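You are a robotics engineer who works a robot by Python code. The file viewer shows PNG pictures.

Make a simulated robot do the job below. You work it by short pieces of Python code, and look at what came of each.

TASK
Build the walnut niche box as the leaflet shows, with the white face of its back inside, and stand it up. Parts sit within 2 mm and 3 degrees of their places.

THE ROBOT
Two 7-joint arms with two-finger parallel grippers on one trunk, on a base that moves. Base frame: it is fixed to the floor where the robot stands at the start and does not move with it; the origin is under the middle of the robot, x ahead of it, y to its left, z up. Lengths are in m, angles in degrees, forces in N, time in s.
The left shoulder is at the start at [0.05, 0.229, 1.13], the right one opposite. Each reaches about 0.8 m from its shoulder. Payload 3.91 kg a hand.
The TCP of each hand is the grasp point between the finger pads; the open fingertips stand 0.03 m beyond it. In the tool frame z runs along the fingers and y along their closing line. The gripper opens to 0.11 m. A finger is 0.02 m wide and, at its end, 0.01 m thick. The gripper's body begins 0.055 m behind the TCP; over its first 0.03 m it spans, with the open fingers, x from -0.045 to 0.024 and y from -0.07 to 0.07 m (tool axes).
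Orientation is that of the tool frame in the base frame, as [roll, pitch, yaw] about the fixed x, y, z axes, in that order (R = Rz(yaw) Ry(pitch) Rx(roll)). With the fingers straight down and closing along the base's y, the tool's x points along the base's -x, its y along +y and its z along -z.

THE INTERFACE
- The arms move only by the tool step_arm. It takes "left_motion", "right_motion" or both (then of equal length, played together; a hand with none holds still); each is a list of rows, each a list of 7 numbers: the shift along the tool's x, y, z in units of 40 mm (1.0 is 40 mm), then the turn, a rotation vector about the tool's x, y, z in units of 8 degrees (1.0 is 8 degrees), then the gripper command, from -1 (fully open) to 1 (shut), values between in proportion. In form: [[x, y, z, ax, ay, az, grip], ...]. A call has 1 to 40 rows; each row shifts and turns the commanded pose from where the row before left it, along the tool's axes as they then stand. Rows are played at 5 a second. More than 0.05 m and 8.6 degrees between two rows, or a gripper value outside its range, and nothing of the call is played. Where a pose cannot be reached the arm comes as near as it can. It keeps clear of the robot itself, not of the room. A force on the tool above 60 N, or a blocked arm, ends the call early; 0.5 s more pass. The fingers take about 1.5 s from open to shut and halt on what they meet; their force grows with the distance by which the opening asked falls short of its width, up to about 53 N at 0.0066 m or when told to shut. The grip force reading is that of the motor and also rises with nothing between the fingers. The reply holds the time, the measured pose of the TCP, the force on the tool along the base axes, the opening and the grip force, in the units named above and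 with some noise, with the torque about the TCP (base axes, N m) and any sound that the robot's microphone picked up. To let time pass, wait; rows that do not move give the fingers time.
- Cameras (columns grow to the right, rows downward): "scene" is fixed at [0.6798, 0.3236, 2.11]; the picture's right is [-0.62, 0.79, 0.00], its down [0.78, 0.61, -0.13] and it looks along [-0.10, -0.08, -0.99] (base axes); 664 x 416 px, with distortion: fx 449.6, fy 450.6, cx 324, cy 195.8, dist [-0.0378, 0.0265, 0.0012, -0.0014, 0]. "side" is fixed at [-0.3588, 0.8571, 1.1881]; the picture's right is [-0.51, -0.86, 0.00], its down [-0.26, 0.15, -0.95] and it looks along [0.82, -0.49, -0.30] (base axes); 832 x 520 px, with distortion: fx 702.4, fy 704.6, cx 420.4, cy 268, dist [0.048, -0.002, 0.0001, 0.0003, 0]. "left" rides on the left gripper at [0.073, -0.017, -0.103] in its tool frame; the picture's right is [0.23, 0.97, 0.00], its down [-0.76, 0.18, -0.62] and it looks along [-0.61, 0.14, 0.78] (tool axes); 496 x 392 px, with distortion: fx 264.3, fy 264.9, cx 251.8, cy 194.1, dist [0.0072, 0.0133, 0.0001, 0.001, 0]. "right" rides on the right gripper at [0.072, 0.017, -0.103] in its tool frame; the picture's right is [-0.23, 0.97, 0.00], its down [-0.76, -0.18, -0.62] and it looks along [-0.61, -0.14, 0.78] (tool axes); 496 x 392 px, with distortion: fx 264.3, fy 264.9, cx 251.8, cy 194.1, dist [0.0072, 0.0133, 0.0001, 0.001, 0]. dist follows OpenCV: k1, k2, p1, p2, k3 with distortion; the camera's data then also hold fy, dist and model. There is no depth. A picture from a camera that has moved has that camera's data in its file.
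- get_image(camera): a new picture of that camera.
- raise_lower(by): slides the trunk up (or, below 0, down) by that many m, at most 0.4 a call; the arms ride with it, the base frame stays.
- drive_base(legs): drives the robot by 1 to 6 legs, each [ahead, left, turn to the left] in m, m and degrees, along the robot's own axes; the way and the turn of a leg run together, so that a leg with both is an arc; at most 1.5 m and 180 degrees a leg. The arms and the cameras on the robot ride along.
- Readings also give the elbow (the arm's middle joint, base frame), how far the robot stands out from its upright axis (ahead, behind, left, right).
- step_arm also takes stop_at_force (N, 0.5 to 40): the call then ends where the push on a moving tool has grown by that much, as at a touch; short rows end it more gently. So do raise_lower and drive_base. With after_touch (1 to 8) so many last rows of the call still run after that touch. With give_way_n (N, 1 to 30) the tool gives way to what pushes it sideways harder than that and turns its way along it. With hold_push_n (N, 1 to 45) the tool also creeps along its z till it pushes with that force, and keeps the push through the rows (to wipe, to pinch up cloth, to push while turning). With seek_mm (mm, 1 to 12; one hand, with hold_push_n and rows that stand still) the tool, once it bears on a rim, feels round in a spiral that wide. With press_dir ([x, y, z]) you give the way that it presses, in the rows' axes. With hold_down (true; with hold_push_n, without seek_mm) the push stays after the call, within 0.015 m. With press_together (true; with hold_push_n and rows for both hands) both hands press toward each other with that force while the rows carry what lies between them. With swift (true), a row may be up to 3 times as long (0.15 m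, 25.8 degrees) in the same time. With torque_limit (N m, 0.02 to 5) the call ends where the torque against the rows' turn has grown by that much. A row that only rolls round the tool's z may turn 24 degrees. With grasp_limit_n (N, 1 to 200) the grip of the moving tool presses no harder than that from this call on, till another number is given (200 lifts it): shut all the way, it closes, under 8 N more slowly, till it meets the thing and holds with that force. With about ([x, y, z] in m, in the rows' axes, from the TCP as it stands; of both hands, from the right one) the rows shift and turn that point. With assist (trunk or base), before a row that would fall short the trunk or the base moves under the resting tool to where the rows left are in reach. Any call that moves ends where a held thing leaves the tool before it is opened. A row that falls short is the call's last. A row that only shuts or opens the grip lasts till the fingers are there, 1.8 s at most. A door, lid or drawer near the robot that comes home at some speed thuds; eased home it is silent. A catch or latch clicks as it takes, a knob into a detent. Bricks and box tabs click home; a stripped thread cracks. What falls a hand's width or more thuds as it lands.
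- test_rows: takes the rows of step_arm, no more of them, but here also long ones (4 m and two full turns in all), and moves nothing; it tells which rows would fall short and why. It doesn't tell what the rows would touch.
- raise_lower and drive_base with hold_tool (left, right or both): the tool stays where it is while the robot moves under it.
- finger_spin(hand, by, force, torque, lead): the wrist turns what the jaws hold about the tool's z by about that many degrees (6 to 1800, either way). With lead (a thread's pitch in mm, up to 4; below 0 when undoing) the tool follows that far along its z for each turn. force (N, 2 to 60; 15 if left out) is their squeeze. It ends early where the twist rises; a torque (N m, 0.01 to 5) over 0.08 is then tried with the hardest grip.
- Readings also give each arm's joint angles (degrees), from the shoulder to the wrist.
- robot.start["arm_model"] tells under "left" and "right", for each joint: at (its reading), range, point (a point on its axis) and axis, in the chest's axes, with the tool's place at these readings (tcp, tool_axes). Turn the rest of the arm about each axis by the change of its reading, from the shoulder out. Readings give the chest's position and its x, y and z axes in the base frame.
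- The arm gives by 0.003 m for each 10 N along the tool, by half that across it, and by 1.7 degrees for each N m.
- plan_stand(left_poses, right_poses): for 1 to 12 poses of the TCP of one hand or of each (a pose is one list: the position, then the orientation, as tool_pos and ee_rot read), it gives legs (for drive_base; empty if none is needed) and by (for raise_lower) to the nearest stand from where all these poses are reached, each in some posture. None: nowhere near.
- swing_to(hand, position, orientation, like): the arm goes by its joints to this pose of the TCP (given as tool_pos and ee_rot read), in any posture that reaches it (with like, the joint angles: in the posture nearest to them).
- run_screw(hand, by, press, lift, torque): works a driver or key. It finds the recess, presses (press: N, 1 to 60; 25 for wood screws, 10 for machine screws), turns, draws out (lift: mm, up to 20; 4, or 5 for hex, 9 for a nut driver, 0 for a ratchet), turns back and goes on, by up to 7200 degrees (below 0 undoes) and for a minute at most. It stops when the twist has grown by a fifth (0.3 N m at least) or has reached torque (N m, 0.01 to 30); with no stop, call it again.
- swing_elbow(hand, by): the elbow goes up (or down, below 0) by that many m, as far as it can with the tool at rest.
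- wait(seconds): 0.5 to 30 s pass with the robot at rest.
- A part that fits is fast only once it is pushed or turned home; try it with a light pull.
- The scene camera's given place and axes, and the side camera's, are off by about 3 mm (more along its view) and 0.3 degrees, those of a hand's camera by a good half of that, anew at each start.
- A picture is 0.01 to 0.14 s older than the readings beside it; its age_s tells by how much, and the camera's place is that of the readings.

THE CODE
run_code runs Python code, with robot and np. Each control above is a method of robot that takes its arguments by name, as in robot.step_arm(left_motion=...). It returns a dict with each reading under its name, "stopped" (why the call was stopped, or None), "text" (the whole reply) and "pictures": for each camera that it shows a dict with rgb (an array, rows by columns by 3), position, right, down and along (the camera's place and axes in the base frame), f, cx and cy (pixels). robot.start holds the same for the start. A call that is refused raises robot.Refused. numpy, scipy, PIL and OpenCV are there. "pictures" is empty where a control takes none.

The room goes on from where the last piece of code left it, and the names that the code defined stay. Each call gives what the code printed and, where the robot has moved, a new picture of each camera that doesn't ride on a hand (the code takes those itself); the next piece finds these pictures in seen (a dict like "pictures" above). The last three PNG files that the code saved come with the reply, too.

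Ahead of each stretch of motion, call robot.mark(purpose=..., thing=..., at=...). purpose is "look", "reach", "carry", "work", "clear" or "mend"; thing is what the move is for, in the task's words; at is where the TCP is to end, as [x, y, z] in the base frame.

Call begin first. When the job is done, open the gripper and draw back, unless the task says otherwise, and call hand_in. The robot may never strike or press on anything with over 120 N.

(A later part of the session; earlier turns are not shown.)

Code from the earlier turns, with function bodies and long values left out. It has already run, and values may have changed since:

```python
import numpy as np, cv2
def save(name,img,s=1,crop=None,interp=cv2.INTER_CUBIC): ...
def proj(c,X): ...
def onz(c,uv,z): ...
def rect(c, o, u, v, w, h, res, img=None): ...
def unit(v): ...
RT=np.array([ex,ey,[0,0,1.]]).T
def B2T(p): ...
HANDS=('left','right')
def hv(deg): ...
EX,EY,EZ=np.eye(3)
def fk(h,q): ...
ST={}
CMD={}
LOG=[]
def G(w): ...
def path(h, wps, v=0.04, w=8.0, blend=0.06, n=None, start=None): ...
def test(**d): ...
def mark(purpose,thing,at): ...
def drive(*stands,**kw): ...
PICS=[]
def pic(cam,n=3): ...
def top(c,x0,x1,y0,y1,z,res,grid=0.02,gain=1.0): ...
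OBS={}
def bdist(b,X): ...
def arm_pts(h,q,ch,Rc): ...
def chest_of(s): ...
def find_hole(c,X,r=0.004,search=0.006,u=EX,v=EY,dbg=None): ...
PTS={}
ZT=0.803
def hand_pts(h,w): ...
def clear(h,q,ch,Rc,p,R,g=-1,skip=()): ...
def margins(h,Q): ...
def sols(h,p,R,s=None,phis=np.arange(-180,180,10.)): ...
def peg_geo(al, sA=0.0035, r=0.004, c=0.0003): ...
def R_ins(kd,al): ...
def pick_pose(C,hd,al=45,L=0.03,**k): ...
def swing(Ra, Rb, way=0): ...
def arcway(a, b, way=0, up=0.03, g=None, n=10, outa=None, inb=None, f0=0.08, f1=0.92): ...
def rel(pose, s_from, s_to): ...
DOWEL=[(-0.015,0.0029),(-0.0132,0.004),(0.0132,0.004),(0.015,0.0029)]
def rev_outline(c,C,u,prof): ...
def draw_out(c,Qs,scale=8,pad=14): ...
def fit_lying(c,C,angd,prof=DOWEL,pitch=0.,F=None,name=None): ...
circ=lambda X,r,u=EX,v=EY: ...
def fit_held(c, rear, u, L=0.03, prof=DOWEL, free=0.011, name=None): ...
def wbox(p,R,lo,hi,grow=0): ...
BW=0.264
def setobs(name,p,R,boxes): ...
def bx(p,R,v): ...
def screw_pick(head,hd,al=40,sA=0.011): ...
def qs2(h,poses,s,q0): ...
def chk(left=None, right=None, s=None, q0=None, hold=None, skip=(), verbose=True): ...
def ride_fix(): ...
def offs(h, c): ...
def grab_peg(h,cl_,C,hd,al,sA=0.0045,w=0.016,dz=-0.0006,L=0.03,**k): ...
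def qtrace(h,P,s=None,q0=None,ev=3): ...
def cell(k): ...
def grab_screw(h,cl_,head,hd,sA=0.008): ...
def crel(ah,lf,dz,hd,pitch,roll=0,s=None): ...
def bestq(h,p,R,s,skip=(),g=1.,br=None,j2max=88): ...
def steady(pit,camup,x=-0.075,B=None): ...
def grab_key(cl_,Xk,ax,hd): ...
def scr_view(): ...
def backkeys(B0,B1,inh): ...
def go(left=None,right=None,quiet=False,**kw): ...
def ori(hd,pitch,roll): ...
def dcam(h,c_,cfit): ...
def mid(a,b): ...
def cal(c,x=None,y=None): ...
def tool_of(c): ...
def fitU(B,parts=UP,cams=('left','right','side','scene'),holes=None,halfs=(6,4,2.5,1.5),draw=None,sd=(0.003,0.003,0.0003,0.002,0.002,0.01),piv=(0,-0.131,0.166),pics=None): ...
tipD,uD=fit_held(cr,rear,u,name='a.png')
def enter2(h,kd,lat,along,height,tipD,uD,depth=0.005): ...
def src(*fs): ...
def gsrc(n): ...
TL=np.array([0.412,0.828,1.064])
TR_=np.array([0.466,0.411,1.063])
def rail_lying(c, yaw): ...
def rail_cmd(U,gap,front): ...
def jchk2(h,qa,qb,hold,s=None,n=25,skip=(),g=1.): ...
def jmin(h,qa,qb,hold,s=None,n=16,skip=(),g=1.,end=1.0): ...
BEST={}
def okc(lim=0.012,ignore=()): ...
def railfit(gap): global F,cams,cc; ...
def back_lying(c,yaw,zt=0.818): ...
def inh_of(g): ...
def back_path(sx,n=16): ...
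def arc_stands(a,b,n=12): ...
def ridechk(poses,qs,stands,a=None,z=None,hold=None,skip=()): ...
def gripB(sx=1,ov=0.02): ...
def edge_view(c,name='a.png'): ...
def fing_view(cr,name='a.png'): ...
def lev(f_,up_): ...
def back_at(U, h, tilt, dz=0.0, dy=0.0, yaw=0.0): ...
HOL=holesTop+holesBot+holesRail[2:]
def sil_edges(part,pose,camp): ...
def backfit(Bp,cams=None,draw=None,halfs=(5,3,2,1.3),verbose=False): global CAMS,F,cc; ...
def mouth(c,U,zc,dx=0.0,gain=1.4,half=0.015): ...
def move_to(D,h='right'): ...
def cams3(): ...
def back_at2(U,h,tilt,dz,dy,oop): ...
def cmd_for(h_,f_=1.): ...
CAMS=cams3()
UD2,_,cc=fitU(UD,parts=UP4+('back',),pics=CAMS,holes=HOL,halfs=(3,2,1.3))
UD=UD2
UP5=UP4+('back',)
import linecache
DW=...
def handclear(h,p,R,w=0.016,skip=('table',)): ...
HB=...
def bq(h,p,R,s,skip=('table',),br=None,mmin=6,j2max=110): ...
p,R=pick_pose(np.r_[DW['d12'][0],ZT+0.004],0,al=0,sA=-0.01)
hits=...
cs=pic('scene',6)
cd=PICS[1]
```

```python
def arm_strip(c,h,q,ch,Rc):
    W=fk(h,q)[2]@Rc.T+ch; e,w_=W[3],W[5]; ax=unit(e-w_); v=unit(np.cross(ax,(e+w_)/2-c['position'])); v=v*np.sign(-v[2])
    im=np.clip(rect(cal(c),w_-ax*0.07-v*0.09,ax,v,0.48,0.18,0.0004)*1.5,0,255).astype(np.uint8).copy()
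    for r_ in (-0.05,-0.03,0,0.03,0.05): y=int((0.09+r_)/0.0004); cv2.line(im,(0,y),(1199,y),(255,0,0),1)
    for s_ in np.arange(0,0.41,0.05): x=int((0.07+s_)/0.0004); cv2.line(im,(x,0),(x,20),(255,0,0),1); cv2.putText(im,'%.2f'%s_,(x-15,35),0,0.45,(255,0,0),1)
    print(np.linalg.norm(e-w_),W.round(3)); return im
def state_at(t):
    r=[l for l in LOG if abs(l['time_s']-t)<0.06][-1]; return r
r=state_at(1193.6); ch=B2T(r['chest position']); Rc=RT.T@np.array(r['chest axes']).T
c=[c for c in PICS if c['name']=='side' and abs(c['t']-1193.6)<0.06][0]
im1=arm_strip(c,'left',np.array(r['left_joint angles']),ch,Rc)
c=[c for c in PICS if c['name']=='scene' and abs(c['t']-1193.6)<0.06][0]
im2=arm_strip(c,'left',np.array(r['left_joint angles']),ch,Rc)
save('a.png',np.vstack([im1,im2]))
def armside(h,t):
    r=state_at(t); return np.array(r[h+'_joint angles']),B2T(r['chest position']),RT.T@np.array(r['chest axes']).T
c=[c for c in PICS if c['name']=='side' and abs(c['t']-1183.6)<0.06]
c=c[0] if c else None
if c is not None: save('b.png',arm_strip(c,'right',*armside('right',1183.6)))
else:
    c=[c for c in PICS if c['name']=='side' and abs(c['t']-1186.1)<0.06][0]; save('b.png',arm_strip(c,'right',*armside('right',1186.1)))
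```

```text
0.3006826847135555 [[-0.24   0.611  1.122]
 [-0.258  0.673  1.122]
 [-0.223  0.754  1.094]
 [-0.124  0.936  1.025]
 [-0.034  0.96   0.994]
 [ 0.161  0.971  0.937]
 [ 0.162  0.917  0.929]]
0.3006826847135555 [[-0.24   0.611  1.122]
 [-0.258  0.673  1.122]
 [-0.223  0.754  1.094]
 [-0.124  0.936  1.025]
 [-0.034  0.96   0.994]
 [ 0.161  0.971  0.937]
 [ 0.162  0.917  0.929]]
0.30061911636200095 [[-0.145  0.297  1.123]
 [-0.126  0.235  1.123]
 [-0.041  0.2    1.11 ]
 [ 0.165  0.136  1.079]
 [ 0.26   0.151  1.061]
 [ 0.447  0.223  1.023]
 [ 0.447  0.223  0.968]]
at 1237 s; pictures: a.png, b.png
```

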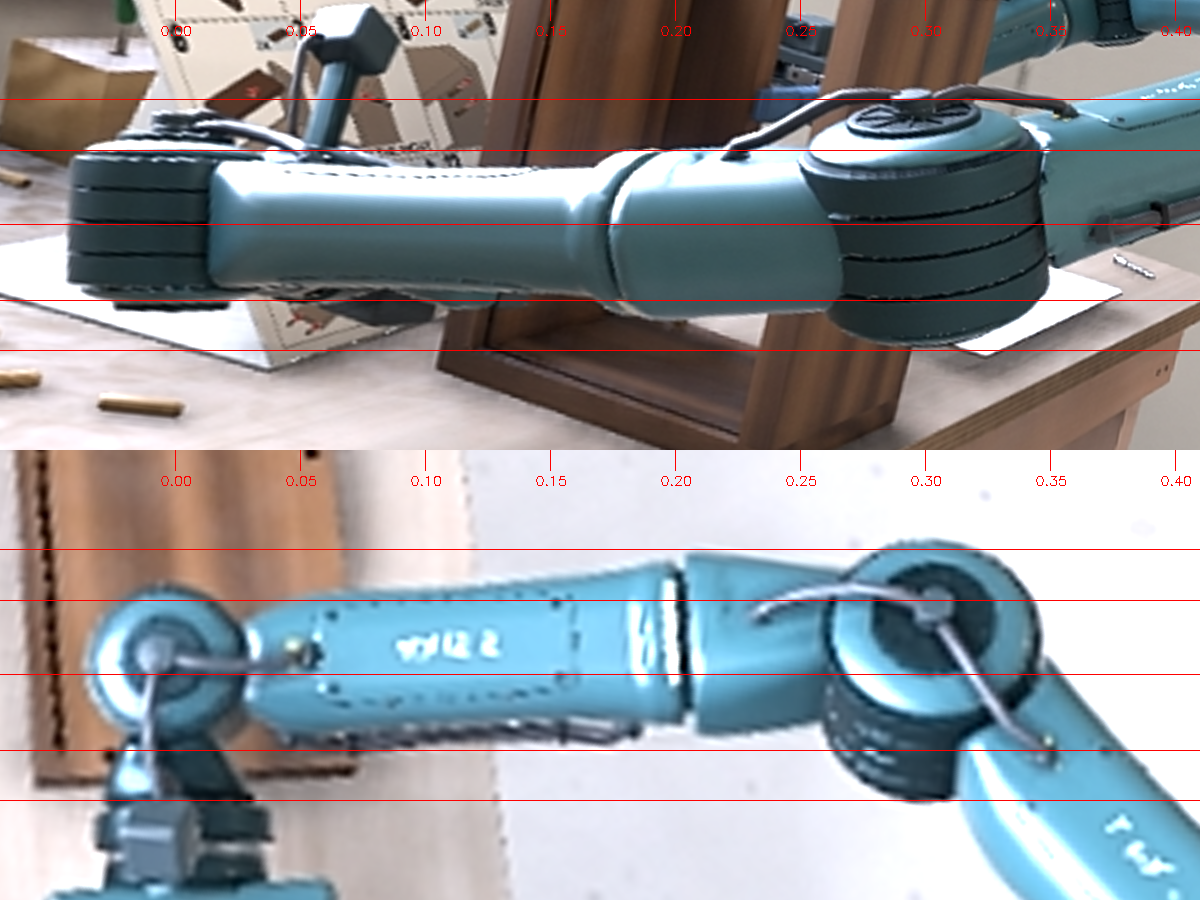

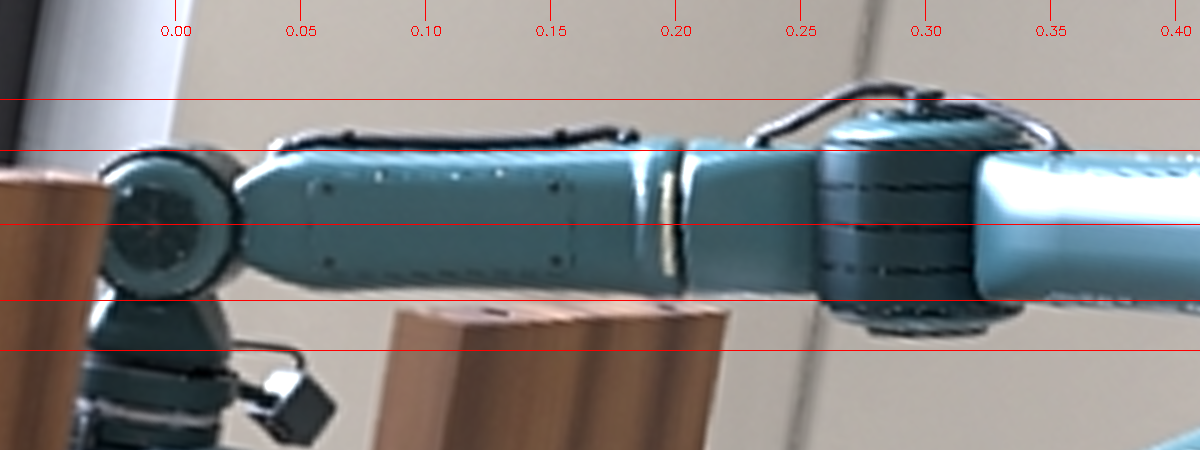

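```python
cd=cal(PICS[1]); print('foot corner',onz(cd,np.array([170+235/5,100+1010/5]),ZT+0.002),onz(cd,np.array([170+735/5,100+1105/5]),ZT+0.002),'wedge',onz(cd,np.array([170+430/5,100+935/5]),ZT+0.003),onz(cd,np.array([170+660/5,100+972/5]),ZT+0.003))
ul=unit(TR_-TL); nl=np.cross(EZ,ul); Rl=np.array([nl,ul,EZ]).T; print(Rl.round(3))
ob=np.array([0.26,0.812,ZT])
OBS['foot']=wbox(ob,Rl,(0,0,0),(0.19,0.42,0.004)); OBS['wedge']=wbox(ob,Rl,(0.085,0.06,0),(0.135,0.36,0.14))
OBS['key']=wbox(np.zeros(3),np.eye(3),(0.55,0.602,0.87),(0.632,0.624,0.937))
EDGE=TL+np.linspace(0,1,85)[:,None]*(TR_-TL)
def fore_d(h,q,s):
    ch,Rc=chest_of(s); W=fk(h,q)[2]@Rc.T+ch; X=W[5]+np.linspace(0,1,31)[:,None]*(W[3]-W[5]); return bdist(OBS['leaflet'],X).min(),W[3]
out=[]
for al in (-5,0,5):
  p,R=pick_pose(np.r_[DW['d12'][0],ZT+0.004],180,al=al,sA=-0.009); print(al,p.round(3),handclear('left',p,R))
  for s in [(-0.23,Y,hd,z) for Y in (0.62,0.68,0.74,0.8,0.86) for hd in (-70,-80,-90) for z in (1.12,1.16,1.2,1.24)]:
    Q=sols('left',p,R,s,np.arange(-180,180,10.))
    for q,m in zip(Q,margins('left',Q) if len(Q) else []):
        if m<10 or q[2]>0 or q[0]<0 or q[5]<0 or q[3]<22: continue
        d,e=fore_d('left',q[:7],s); ch,Rc=chest_of(s); ua=arm_pts('left',q[:7],ch,Rc)[0]; du=min(bdist(OBS[k],ua).min() for k in OBS if k[0]=='U')
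        out.append((round(d,3),round(du,3),al,s,int(m),q[:7].round(0).astype(int).tolist(),e.round(2).tolist()))
out=[o for o in out if o[1]>0.085]; out.sort(key=lambda o:-o[0]); seen_=set()
for o in out:
    if (o[2],o[3]) in seen_: continue
    seen_.add((o[2],o[3])); print(o)
    if len(seen_)>15: break
```

```text
foot corner [0.4476 0.8341 0.8023] [0.2636 0.8057 0.8023] wedge [0.4485 0.7514 0.8033] [0.3599 0.7351 0.8033]
[[ 0.992  0.128  0.   ]
 [ 0.128 -0.992  0.   ]
 [-0.    -0.002  1.   ]]
-5 [0.569 0.699 0.83 ] (0.005, 'key')
0 [0.572 0.699 0.831] (0.005, 'key')
5 [0.575 0.699 0.831] (0.005, 'key')
(np.float64(0.028), np.float64(0.112), -5, (-0.23, 0.74, -80, 1.24), 11, [8, 81, -58, 36, -52, 51, -160], [0.31, 0.76, 1.18])
(np.float64(0.028), np.float64(0.116), -5, (-0.23, 0.8, -80, 1.24), 10, [60, 75, -129, 31, -29, 49, -162], [0.31, 0.77, 1.18])
(np.float64(0.027), np.float64(0.112), -5, (-0.23, 0.74, -70, 1.24), 11, [64, 70, -123, 32, -42, 51, -160], [0.31, 0.77, 1.18])
(np.float64(0.026), np.float64(0.097), -5, (-0.23, 0.68, -70, 1.2), 13, [72, 83, -120, 45, -55, 52, -159], [0.31, 0.77, 1.17])
(np.float64(0.026), np.float64(0.111), -5, (-0.23, 0.8, -80, 1.2), 20, [61, 84, -110, 41, -54, 53, -152], [0.31, 0.8, 1.17])
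(np.float64(0.025), np.float64(0.106), -5, (-0.23, 0.74, -70, 1.2), 18, [77, 77, -125, 42, -55, 53, -153], [0.31, 0.8, 1.17])
(np.float64(0.024), np.float64(0.107), -5, (-0.23, 0.86, -90, 1.2), 16, [32, 86, -91, 35, -41, 53, -156], [0.31, 0.79, 1.17])
(np.float64(0.023), np.float64(0.1), -5, (-0.23, 0.86, -90, 1.16), 18, [2, 94, -60, 43, -42, 54, -153], [0.31, 0.8, 1.16])
(np.float64(0.022), np.float64(0.102), -5, (-0.23, 0.68, -70, 1.24), 11, [32, 77, -73, 35, -64, 54, -161], [0.3, 0.76, 1.17])
(np.float64(0.022), np.float64(0.113), -5, (-0.23, 0.86, -80, 1.2), 14, [74, 73, -132, 32, -42, 55, -152], [0.31, 0.8, 1.16])
(np.float64(0.02), np.float64(0.111), -5, (-0.23, 0.8, -70, 1.2), 21, [75, 68, -122, 34, -55, 56, -151], [0.31, 0.81, 1.15])
(np.float64(0.02), np.float64(0.087), 0, (-0.23, 0.8, -80, 1.2), 11, [52, 78, -101, 27, -48, 63, -160], [0.31, 0.78, 1.14])
(np.float64(0.019), np.float64(0.103), -5, (-0.23, 0.68, -90, 1.24), 11, [10, 80, -136, 29, 45, 52, 161], [0.3, 0.63, 1.17])
(np.float64(0.019), np.float64(0.093), -5, (-0.23, 0.8, -80, 1.16), 12, [96, 89, -134, 48, -65, 58, -147], [0.31, 0.83, 1.15])
(np.float64(0.014), np.float64(0.11), -5, (-0.23, 0.8, -70, 1.16), 26, [83, 73, -120, 42, -66, 61, -146], [0.31, 0.83, 1.14])
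(np.float64(0.014), np.float64(0.117), -5, (-0.23, 0.86, -80, 1.16), 27, [77, 80, -115, 40, -64, 61, -145], [0.31, 0.84, 1.14])
at 1237 s; pictures: none, as the robot has not moved
```

```python
OBS['wedge']=wbox(ob,Rl,(0.10,0.075,0),(0.185,0.345,0.14)); OBS['wedge2']=wbox(ob,Rl,(0.135,0.075,0.14),(0.17,0.345,0.22))
def ends_pose(C,hd,pitch): 
    R=ori(hd,pitch,0); a_=np.radians(pitch); return np.r_[C[:2],ZT+0.0005]-R@np.array([-0.01,0,0.03])-hv(hd)*0.0015,R
def arm_clear(h,q,s):
    ch,Rc=chest_of(s); W=fk(h,q)[2]@Rc.T+ch; f=np.linspace(0,1,13)[:,None]; best=(9,)
    for nm,X,r in (('u',W[1]+f*(W[3]-W[1]),0.055),('f',W[3]+f*(W[5]-W[3]),0.05-0.013*f[:,0]),('w',W[5]+f[::3]*(W[6]-W[5]),0.042)):
        for n,b in OBS.items(): best=min(best,(round(float((bdist(b,X)-r).min()),3),nm+':'+n))
    return best
def bq(h,p,R,s,br=None,mmin=8,j2max=115):
    Q=sols(h,p,R,s,np.arange(-180,180,10.)); out=[]
    for q,m in zip(Q,margins(h,Q) if len(Q) else []):
        if m<mmin or q[1]>j2max or q[0]<10 or q[2]>0 or (br and np.sign(q[5])!=br): continue
        cl_=arm_clear(h,q[:7],s); out.append((min(m,25)+400*min(cl_[0],0.04)-0.1*abs(q[2]+90),int(m),q[:7].round(0).astype(int).tolist(),cl_))
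    return max(out)[1:] if out else None
for pt in (40,50,60): print(pt,handclear('left',*ends_pose(DW['d12'][0],-90,pt),w=0.04))
s4p=screw_pick; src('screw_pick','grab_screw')
for s in [(-0.23,Y,hd,1.125) for Y in (0.8,0.88,0.96) for hd in (-50,-65,-80)]:
    print(s,'d12',bq('left',*ends_pose(DW['d12'][0],-90,50),s,br=1))
    print('      d9',bq('left',*pick_pose(np.r_[DW['d9'][0],ZT+0.004],-146,al=42),s,br=1),'d11',bq('left',*pick_pose(np.r_[DW['d11'][0],ZT+0.004],-151,al=42),s,br=1))
```

```text
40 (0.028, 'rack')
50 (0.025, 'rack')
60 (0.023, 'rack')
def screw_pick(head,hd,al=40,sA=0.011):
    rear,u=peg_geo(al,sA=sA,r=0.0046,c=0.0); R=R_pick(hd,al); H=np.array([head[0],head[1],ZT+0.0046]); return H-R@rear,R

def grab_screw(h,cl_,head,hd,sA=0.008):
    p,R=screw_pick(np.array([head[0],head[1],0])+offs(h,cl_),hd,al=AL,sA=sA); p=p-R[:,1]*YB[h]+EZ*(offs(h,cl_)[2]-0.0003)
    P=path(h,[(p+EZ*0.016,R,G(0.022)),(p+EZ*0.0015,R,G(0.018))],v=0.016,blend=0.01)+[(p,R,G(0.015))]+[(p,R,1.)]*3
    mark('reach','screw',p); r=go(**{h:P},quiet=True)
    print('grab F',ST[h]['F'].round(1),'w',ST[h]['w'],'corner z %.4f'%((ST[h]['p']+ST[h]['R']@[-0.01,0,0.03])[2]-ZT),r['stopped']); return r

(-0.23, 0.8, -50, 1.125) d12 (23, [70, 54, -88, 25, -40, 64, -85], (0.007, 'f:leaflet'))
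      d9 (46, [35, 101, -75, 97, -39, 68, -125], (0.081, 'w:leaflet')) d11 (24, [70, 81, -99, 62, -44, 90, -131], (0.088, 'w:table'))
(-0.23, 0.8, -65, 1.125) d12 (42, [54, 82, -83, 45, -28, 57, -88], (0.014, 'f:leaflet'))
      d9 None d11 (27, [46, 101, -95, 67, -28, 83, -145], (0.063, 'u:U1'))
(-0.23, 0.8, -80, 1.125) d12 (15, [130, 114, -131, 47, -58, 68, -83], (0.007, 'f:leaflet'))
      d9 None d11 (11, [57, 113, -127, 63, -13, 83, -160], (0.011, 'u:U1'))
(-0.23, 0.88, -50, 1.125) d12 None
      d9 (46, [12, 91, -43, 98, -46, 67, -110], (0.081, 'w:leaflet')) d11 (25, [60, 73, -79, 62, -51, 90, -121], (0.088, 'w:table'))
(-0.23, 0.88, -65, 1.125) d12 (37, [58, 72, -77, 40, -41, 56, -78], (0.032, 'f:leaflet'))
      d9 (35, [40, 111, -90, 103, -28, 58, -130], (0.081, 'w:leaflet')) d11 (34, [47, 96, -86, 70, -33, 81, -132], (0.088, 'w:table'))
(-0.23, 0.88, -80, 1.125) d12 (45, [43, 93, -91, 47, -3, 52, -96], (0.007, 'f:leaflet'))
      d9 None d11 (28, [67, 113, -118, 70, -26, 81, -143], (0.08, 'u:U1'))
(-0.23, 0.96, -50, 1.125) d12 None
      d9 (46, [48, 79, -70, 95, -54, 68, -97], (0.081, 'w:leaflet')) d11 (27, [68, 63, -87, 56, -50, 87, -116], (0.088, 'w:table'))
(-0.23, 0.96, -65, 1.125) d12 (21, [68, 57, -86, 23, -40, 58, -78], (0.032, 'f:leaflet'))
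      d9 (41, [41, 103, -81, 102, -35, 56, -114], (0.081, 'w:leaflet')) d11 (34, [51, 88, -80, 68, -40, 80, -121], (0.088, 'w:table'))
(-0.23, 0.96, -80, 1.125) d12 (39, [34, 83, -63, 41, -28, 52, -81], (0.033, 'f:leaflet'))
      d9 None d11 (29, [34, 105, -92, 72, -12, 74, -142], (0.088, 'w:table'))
at 1237 s; pictures: none, as the robot has not moved
```

```python
def carry_path(h,a,hole,kd,al,tip,way,out,inb,n=None):
    Ri=R_ins(kd,al); pre=(hole+EZ*0.012-Ri@tip,Ri,1.); up1=(a[0]+EZ*0.014,a[1],1.)
    return [up1]+path(h,arcway(up1,pre,way=way,outa=out,inb=inb,f0=0.12,f1=0.9,n=14),start=up1,w=8.2,v=0.042,blend=0.01)
def path_clear(h,P,Q,s,w=0.008,skip=(),i0=0,i1=None):
    best=(9,)
    for i in list(range(len(P)))[i0:i1]:
        best=min(best,handclear(h,P[i][0],P[i][1],w,skip=('table',)+tuple(skip))+(i,),arm_clear(h,Q[i],s)+(i,))
    return best
def plan_dowel(h,C,hd,hole,al,s,out,inb,kds=range(-180,180,20),top_=4,br=1):
    a=pick_pose(np.r_[C[:2],ZT+0.004],hd,al=al,sA=0.0042); b=bq(h,*a,s,br=br)
    if not b: print('no pick'); return
    rear,u=peg_geo(al,sA=0.0042); res=[]
    for kd in kds:
        for way in (0,1):
            if swing(a[1],R_ins(kd,al),way)[1]>200: continue
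            P=carry_path(h,a,hole,kd,al,rear+0.03*u,way,out,inb); r=qs2(h,P,s,np.array(b[1],float))
            if r and r['m']>10 and r['m6']>15: res.append((r['tr'],kd,way,len(P),r['m'],r['m6'],r['j2'],r['q'].round(0).astype(int).tolist(),path_clear(h,P,r['Q'],s,i1=-2)))
    res.sort(key=lambda o:o[0]); print('pick',b)
    for o in res[:top_]: print('   ',o)
for s in [(-0.235,0.38,25,1.125),(-0.235,0.42,32,1.125)]:
  for al in (42,):
    print(s,al); plan_dowel('right',DW['d5'][0],139,bx(*UD,HB['R1']),al,s,(-0.03,0,0.16),(0,-0.05,0.08)); plan_dowel('right',DW['d6'][0],134,bx(*UD,HB['R2']),al,s,(-0.02,0,0.16),(0,-0.05,0.08))
```

```text
(-0.235, 0.38, 25, 1.125) 42
pick (24, [74, 40, -90, 44, -52, 90, -115], (0.088, 'w:table'))
    (91, 80, 0, 22, 14, 60, 55, [100, 34, -77, 107, -94, 60, -157], (0.025, 'leaflet', 2))
    (97, 60, 0, 20, 24, 67, 57, [108, 30, -85, 112, -107, 67, -125], (0.025, 'leaflet', 2))
    (99, 40, 0, 19, 24, 72, 57, [117, 20, -92, 110, -111, 77, -100], (0.025, 'leaflet', 2))
    (105, 20, 0, 18, 24, 76, 56, [124, 9, -99, 103, -105, 86, -81], (0.025, 'leaflet', 2))
pick (36, [71, 56, -89, 72, -53, 78, -103], (0.088, 'w:table'))
    (73, 80, 0, 22, 21, 61, 63, [101, 33, -77, 112, -96, 61, -150], (0.05, 'U3', 19))
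    (79, 60, 0, 21, 27, 69, 65, [110, 28, -84, 116, -108, 69, -119], (0.048, 'U3', 18))
    (87, 40, 0, 19, 25, 71, 65, [119, 18, -91, 113, -110, 80, -95], (0.046, 'U3', 16))
    (96, 20, 0, 18, 25, 74, 64, [126, 7, -97, 105, -103, 88, -77], (0.043, 'U3', 15))
(-0.235, 0.42, 32, 1.125) 42
pick (26, [70, 59, -88, 57, -51, 89, -116], (0.088, 'w:table'))
    (86, 80, 0, 22, 16, 67, 73, [94, 50, -67, 119, -94, 67, -155], (0.025, 'leaflet', 2))
    (95, 60, 0, 20, 20, 73, 75, [105, 45, -78, 124, -107, 74, -124], (0.025, 'leaflet', 2))
    (97, 40, 0, 19, 20, 76, 75, [115, 36, -87, 123, -111, 85, -98], (0.025, 'leaflet', 2))
    (104, 20, 0, 18, 21, 80, 74, [125, 23, -98, 117, -105, 92, -77], (0.025, 'leaflet', 2))
pick (36, [62, 72, -82, 79, -52, 78, -107], (0.088, 'w:table'))
    (74, 80, 0, 22, 20, 68, 81, [95, 48, -67, 124, -96, 68, -148], (0.05, 'U3', 19))
    (84, 60, 0, 21, 15, 73, 83, [104, 42, -75, 128, -108, 78, -118], (0.048, 'U3', 18))
    (92, 40, 0, 19, 15, 74, 83, [115, 32, -86, 126, -110, 89, -93], (0.046, 'U3', 16))
    (102, 20, 0, 18, 16, 76, 82, [129, 20, -99, 119, -101, 93, -71], (0.043, 'U3', 15))
at 1237 s; pictures: none, as the robot has not moved
```

```python
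AD=45; sR=(-0.235,0.38,25,1.125); sAd=0.0042
def look_of(n,hd,up_=0.05): p=pick_pose(np.r_[DW[n][0],ZT+0.004],hd,al=AD,sA=sAd); return (p[0]+EZ*up_,p[1],G(0.025))
lk=look_of('d6',134); preR=rel((lk[0]+[0,-0.0,0.035],lk[1],lk[2]),sR,None); print(preR[0],preR[1][:,2])
c0=CMD['right']; o1=(c0[0]+[-0.004,0,0.008],c0[1],G(0.012)); o2=(c0[0]+[-0.06,-0.01,0.02],c0[1],G(0.02))
for way in (0,1):
    P=path('right',[o1,o2]+arcway(o2,preR,way=way,outa=(-0.04,-0.1,0.03),inb=(-0.0,0.02,0.08),f0=0.05,f1=1.0),blend=0.02,w=8.2)
    print(way,swing(o2[1],preR[1],way)[1],len(P)); q_=chk(right=P)
    if BEST['info']['right'][0]<0.002 and BEST['info']['right'][1]>8: break
qtrace('right',P)
ridechk({'left':CMD['left'],'right':P[-1]},q_,[sR[:3]]); print(rel(CMD['left'],None,sR)[0])
```

```text
[-0.113   0.3896  0.9119] [-0.0356  0.7062 -0.7071]
0 161.41259789227502 23
  left n 23 err 0.0000 margin 46 jump 1 j2max 39 q [108.  39. -90.  72. -59.  69. -32.] el [-0.09  1.11  1.2 ]
  right n 23 err 0.0000 margin 7 jump 12 j2max 69 q [ 60.  56. -57.  76. 117. -95.  89.] el [-0.41  0.28  1.04]
   {'l-arm': (0.158, ('wrist', 'U4', 22)), 'l-hand': (0.118, ('hand', 'U1', 0)), 'l-finger': (0.043, ('finger', 'U4', 22)), 'r-arm': (0.098, ('wrist', 'U1', 0)), 'r-hand': (0.066, ('hand', 'U1', 0)), 'r-finger': (0.008, ('finger', 'U4', 0)), 'l-r': (0.078, ('finger', 'finger', 0))}
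1 244.6984487028017 33
  left n 33 err 0.0000 margin 46 jump 1 j2max 39 q [108.  39. -90.  72. -59.  69. -32.] el [-0.09  1.11  1.2 ]
  right n 33 err 0.4393 margin 2 jump 36 j2max 75 q [  43.   37.  -15.   72.   93. -113. -170.] el [-0.37  0.34  0.95]
   {'l-arm': (0.158, ('wrist', 'U4', 32)), 'l-hand': (0.118, ('hand', 'U1', 0)), 'l-finger': (0.043, ('finger', 'U4', 32)), 'r-arm': (0.098, ('wrist', 'U1', 0)), 'r-hand': (0.066, ('hand', 'U1', 0)), 'r-finger': (0.008, ('finger', 'U4', 0)), 'l-r': (0.079, ('finger', 'finger', 0))}
    0 [0.015 0.733 1.105] pitch 1 [ 78.  12. -82. 114.  -7. -85.  80.] 0.000 [-0.22  0.44  1.06]
    3 [-0.044  0.689  1.118] pitch 4 [ 81.  24. -80. 131.   3. -87.  66.] 0.000 [-0.25  0.38  1.08]
    6 [-0.055  0.653  1.112] pitch 11 [ 88.  38. -83. 136.  17. -73.  46.] 0.000 [-0.3   0.33  1.12]
    9 [-0.066  0.614  1.1  ] pitch 17 [ 95.  52. -87. 137.  29. -55.  19.] 0.000 [-0.36  0.29  1.14]
    12 [-0.076  0.574  1.082] pitch 23 [101.  63. -95. 135.  47. -38. -19.] 0.000 [-0.42  0.26  1.15]
    15 [-0.085  0.534  1.059] pitch 28 [ 106.   70. -102.  129.   79.  -29.  -75.] 0.000 [-0.46  0.26  1.15]
    18 [-0.094  0.497  1.033] pitch 33 [  98.   74.  -96.  121.  108.  -35. -132.] 0.000 [-0.48  0.25  1.14]
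    21 [-0.101  0.462  1.005] pitch 38 [  49.   68.  -41.  112.  108.  -60. -165.] 0.000 [-0.48  0.26  1.05]
    24 [-0.106  0.433  0.977] pitch 41 [  31.   39.   -3.  102.   90. -100. -170.] 0.096 [-0.42  0.34  0.93]
    27 [-0.11  0.41  0.95] pitch 43 [  34.   38.   -4.   92.   90. -109. -170.] 0.226 [-0.4   0.34  0.93]
    30 [-0.112  0.395  0.924] pitch 45 [  39.   38.  -10.   80.   91. -113. -170.] 0.360 [-0.39  0.34  0.94]
    32 [-0.113  0.39   0.912] pitch 45 [  43.   37.  -15.   72.   93. -113. -170.] 0.439 [-0.37  0.34  0.95]
 ride {'larm': (0.134, 'w:U4'), 'lhand': (0.085, 'h:U4'), 'lfinger': (0.033, 'f:U4'), 'rarm': (0.079, 'u:s2'), 'rhand': (0.063, 'h:leaflet'), 'rfinger': (0.067, 'f:leaflet')}
[0.2389 0.7675 1.1491]
at 1237 s; pictures: none, as the robot has not moved
```

```python
o1=(c0[0]+[-0.001,0,0.012],c0[1],G(0.012)); o2=(c0[0]+[-0.012,-0.015,0.035],c0[1],G(0.02))
P=path('right',[o1,o2]+arcway(o2,preR,way=0,outa=(-0.0,-0.16,0.04),inb=(0.04,0.02,0.10),f0=0.02,f1=0.95),blend=0.02,w=8.2)
q_=chk(right=P); qtrace('right',P,ev=4)
if okc(0.02,ignore=('r-finger',)) and BEST['r-finger'][0]>0.004 and BEST['info']['right'][1]>10 and test(right=P):
    mark('reach','dowel',lk[0]-EZ*0.05); go(right=P)
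    if not ST['raw']['stopped'] and ridechk({h:CMD[h] for h in HANDS},{h:ST[h]['q'] for h in HANDS},[sR[:3]])>0.025:
        drive(sR[:3]); ride_fix()
```

```text
left n 22 err 0.0000 margin 46 jump 1 j2max 39 q [108.  39. -90.  72. -59.  69. -32.] el [-0.09  1.11  1.2 ]
  right n 22 err 0.0000 margin 21 jump 10 j2max 60 q [ 61.  56. -59.  76. 118. -94.  89.] el [-0.41  0.28  1.04]
   {'l-arm': (0.158, ('wrist', 'U4', 21)), 'l-hand': (0.118, ('hand', 'U1', 0)), 'l-finger': (0.043, ('finger', 'U4', 21)), 'r-arm': (0.089, ('wrist', 'U1', 0)), 'r-hand': (0.056, ('hand', 'U1', 0)), 'r-finger': (0.015, ('finger', 'U4', 0)), 'l-r': (0.069, ('finger', 'finger', 0))}
    0 [0.025 0.73  1.113] pitch 1 [ 79.  12. -81. 113.  -6. -83.  79.] 0.000 [-0.22  0.44  1.07]
    4 [0.009 0.635 1.133] pitch 12 [ 74.  33. -62. 122.  23. -67.  82.] 0.000 [-0.29  0.35  1.06]
    8 [-0.013  0.554  1.106] pitch 24 [ 68.  50. -52. 119.  63. -54.  80.] 0.000 [-0.37  0.29  1.06]
    12 [-0.042  0.484  1.057] pitch 35 [ 63.  59. -47. 108.  98. -59.  72.] 0.000 [-0.42  0.27  1.06]
    16 [-0.074  0.43   0.997] pitch 43 [ 60.  60. -49.  93. 114. -76.  76.] 0.000 [-0.42  0.27  1.05]
    20 [-0.107  0.394  0.927] pitch 45 [ 61.  57. -57.  78. 118. -93.  88.] 0.000 [-0.41  0.28  1.04]
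    21 [-0.113  0.39   0.912] pitch 45 [ 61.  56. -59.  76. 118. -94.  89.] 0.000 [-0.41  0.28  1.04]
test(22 rows): every row is in reach
t 1241.9 stopped None chest [-0.483   0.7982  1.1268] head -16.1 {"right joints allow a turn about the tool's z of": [90.0, -260.0], 'stops so far': 2}
  right p [-0.1109  0.3881  0.9143] z [-0.036  0.706 -0.707] x [-0.036  0.706  0.707] err mm [ 2.  -1.5  2.4] deg [0. 0. 0.]
     F [ 0.1  0.3 -0.4] M [-0.   -0.01 -0.02] w 0.0245 gf 0.1 q [ 62.  56. -62.  75. 119. -94.  88.] el [-0.402  0.28   1.048]
 ride {'larm': (0.133, 'w:U4'), 'lhand': (0.085, 'h:U4'), 'lfinger': (0.033, 'f:U4'), 'rarm': (0.116, 'w:leaflet'), 'rhand': (0.062, 'h:leaflet'), 'rfinger': (0.066, 'f:leaflet')}
t 1246.4 stopped None chest [-0.2327  0.3867  1.1279] head 25.7 {'stops so far': 2}
  left p [0.2362 0.7806 1.1461] z [ 0.523 -0.418 -0.743] x [ 0.574 -0.471  0.669] err mm [-0.6  0.3 -2.2] deg [0. 0. 0.]
     F [-0.1  0.3  0.2] M [-0.    0.01  0.  ] w 0.0001 gf 41.0 q [108.  40. -90.  73. -58.  68. -32.] el [-0.149  0.884  1.207]
  right p [0.3176 0.3296 0.9136] z [-0.497  0.501 -0.708] x [-0.498  0.503  0.706] err mm [2.  0.9 0.5] deg [-0.1 -0.1  0. ]
     F [-1.3  0.2  0.4] M [ 0.    0.01 -0.03] w 0.0245 gf 0.1 q [ 62.  56. -62.  75. 119. -94.  88.] el [0.172 0.056 1.046]
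at 1246 s; pictures: scene, side
```

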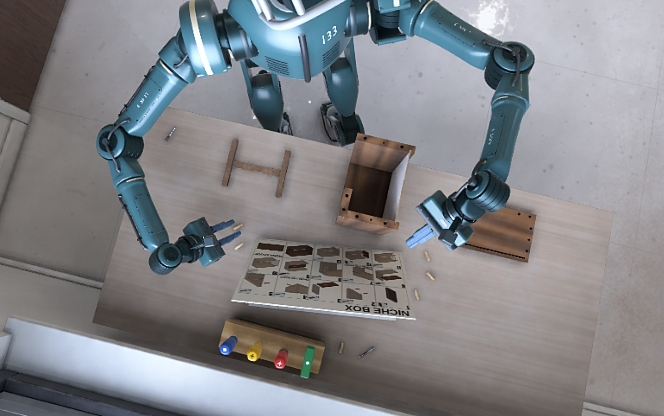

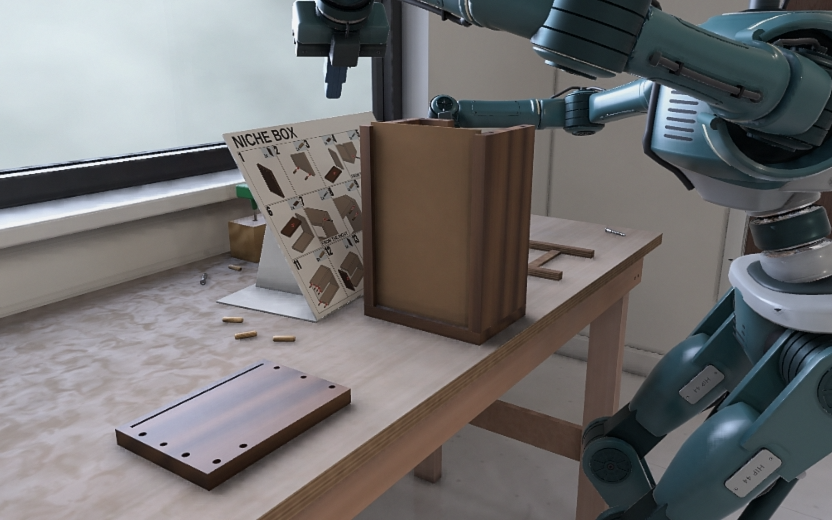

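```python
def take_dowel(h,n,hd,C=None):
    global tipD,uD
    c_=pic(h,4); c=cal(c_); C,an,sc=fit_lying(c,np.r_[DW[n][0],ZT+0.004] if C is None else C,hd,name='a.png'); print(C,round(an,1),round(sc,1),'offs',offs(h,c_))
    return c_,C,an
def grip_dowel(h,c_,C,an):
    global tipD,uD
    r=grab_peg(h,c_,C,an,AD,sA=sAd,w=0.016,dz=-0.0003)
    c2=pic(h,4); rear,u=peg_geo(AD,sA=sAd); tipD,uD=fit_held(c2,rear,u,name='b.png'); print(ST[h]['q'].round(0),ST[h]['el'])
c_,C,an=take_dowel('right','d6',134)
if abs(an-134)<8 and np.linalg.norm(C[:2]-DW['d6'][0])<0.005: grip_dowel('right',c_,C,an)
```

```text
[0.2968 0.3324 0.8043] 134.1 6.3 offs [-0.0007 -0.0005 -0.0003]
grab F [-0.2 -0.4  1.1] w 0.0059 corner z 0.0002 None
held: lean -0.0 deg axial -0.6 lateral -0.1 mm
[ 54.  54. -62.  70. 117. -88.  78.] [0.163  0.0565 1.0205]
at 1249 s; pictures: scene, side, a.png, b.png
```

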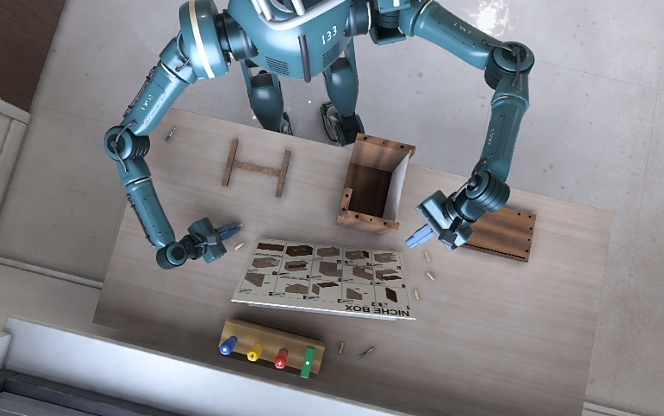

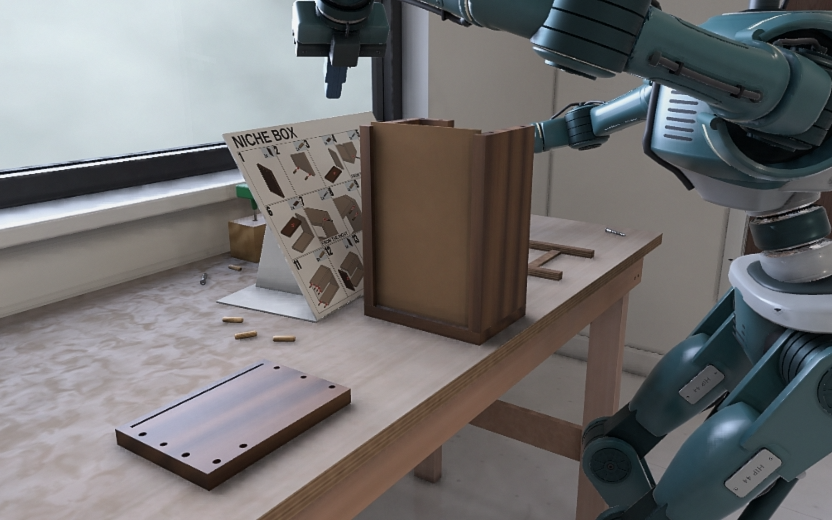

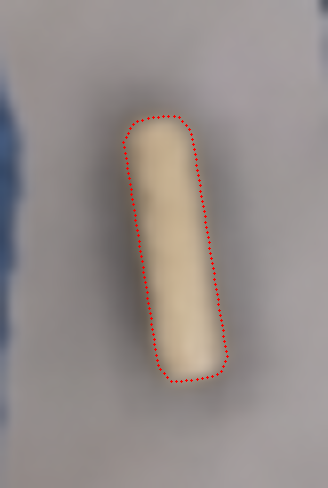

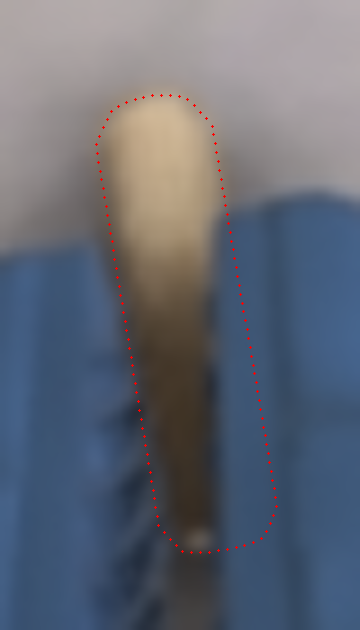

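```python
def bring_dowel(h,hole,kd,out,inb,way=0,lim=0.012,run=True):
    P=carry_path(h,CMD[h],bx(*UD,HB[hole]),kd,AD,tipD,way,out,inb); r=qs2(h,P,None,ST[h]['q'])
    if not r: print('no ik'); return
    pc=path_clear(h,P,r['Q'],None,i1=-2); chk(**{h:P},verbose=False); print(len(P),'m',r['m'],'m6',r['m6'],r['q'].round(0),pc,BEST['l-r'])
    if run and pc[0]>lim and BEST['l-r'][0]>0.02 and r['m']>8 and test(**{h:P}):
        mark('carry','dowel',P[-1][0]-EZ*0.02); go(**{h:P+[P[-1]]*2}); return True
    return False
def hole_check(h,hole,kd,name='a.png',cams=None):
    global UD,cc,CAMS
    CAMS=[pic(n,4) for n in (cams or (h,'side','scene'))]
    Un,_,cc=fitU(UD,parts=UP5,holes=[x for x in HOL if not any(np.allclose(x[0],HB[k]) for k in DONE)],halfs=(4,2.5,1.5),sd=(0.001,0.001,0.0002,0.0005,0.0005,0.004),piv=HB[hole],pics=CAMS,draw=['b.png'])
    UD=Un; c=cc[0]; tp,tR=tool_of(CAMS[0]); c0_=cal(CAMS[0]); Q=np.array([c[k] for k in('right','down','along')]).T@np.array([c0_[k] for k in('right','down','along')])
    tip=c['position']+Q@(tp+tR@tipD-c0_['position']); Hn=bx(*Un,HB[hole]); Xh,r_,ct=find_hole(c,Hn,search=0.002); d=Xh-tip
    print('lat %.1f along %.1f h %.1f'%(d@hv(kd+90)*1e3,d@hv(kd)*1e3,-d[2]*1e3),'hole seen',((Xh-Hn)*1e3).round(1),'r %.4f ct %.0f'%(r_,ct),'axis',(Q@tR@uD).round(3))
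    ims=[draw_out(c_,[rev_outline(c_,tip-0.015*(Q@tR@uD),Q@tR@uD,DOWEL)[0],proj(c_,circ(Hn,0.004))],scale=10 if c_['name'] in HANDS else 20) for c_ in cc if c_['name']!='scene']
    H_=max(i.shape[0] for i in ims); save(name,np.hstack([np.pad(i,((0,H_-i.shape[0]),(0,0),(0,0))) for i in ims])); return d
DONE=[]; kd=55
if bring_dowel('right','R1',kd,(-0.02,0,0.18),(0,-0.05,0.08)): d=hole_check('right','R1',kd,cams=('right','left','side','scene'))
```

```text
20 m 25 m6 80 [101.  27. -75. 112.  69. -80.  58.] (0.049, 'U3', 17) (0.135, ('hand', 'hand', 19))
test(20 rows): every row is in reach
t 1253.7 stopped None chest [-0.2329  0.3869  1.1288] head 25.7 {'left_mean force': [-0.13, -0.01, -0.17], 'right_mean force': [-0.03, 0.22, 0.2], "right joints allow a turn about the tool's z of": [140.0, -230.0], 'stops so far': 2}
  right p [0.1946 0.5932 1.133 ] z [ 0.406  0.58  -0.706] x [-0.405 -0.578 -0.708] err mm [ 1.6  0.3 -0.4] deg [ 0.1 -0.1  0. ]
     F [ 0.5 -0.4  0.1] M [-0.03 -0.03  0.02] w 0.0059 gf 52.9 q [ 95.  25. -68. 112.  65. -85.  55.] el [0.219 0.222 1.158]
U moved [-0.5 -0.1 -0. ] [ 0.01 -0.03 -0.06] sd [0.4 0.4 0.2] [0.02 0.02 0.04]
 cams [('right', [0.6, 0.4, 0.4]), ('left', [0.0, -0.1, 0.2]), ('side', [-0.0, 0.3, -0.0]), ('scene', [-0.4, -0.7, 0.1])]
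 fits [('right', 'U', 76, 1.1), ('left', 'U', 94, 0.9), ('side', 'U', 129, 0.4), ('scene', 'U', 55, 0.6)]
lat 1.2 along -1.5 h 13.2 hole seen [ 0.1 -0.   0. ] r 0.0037 ct 85 axis [ 0.002  0.001 -1.   ]
at 1254 s; pictures: scene, side, b.png, a.png
```

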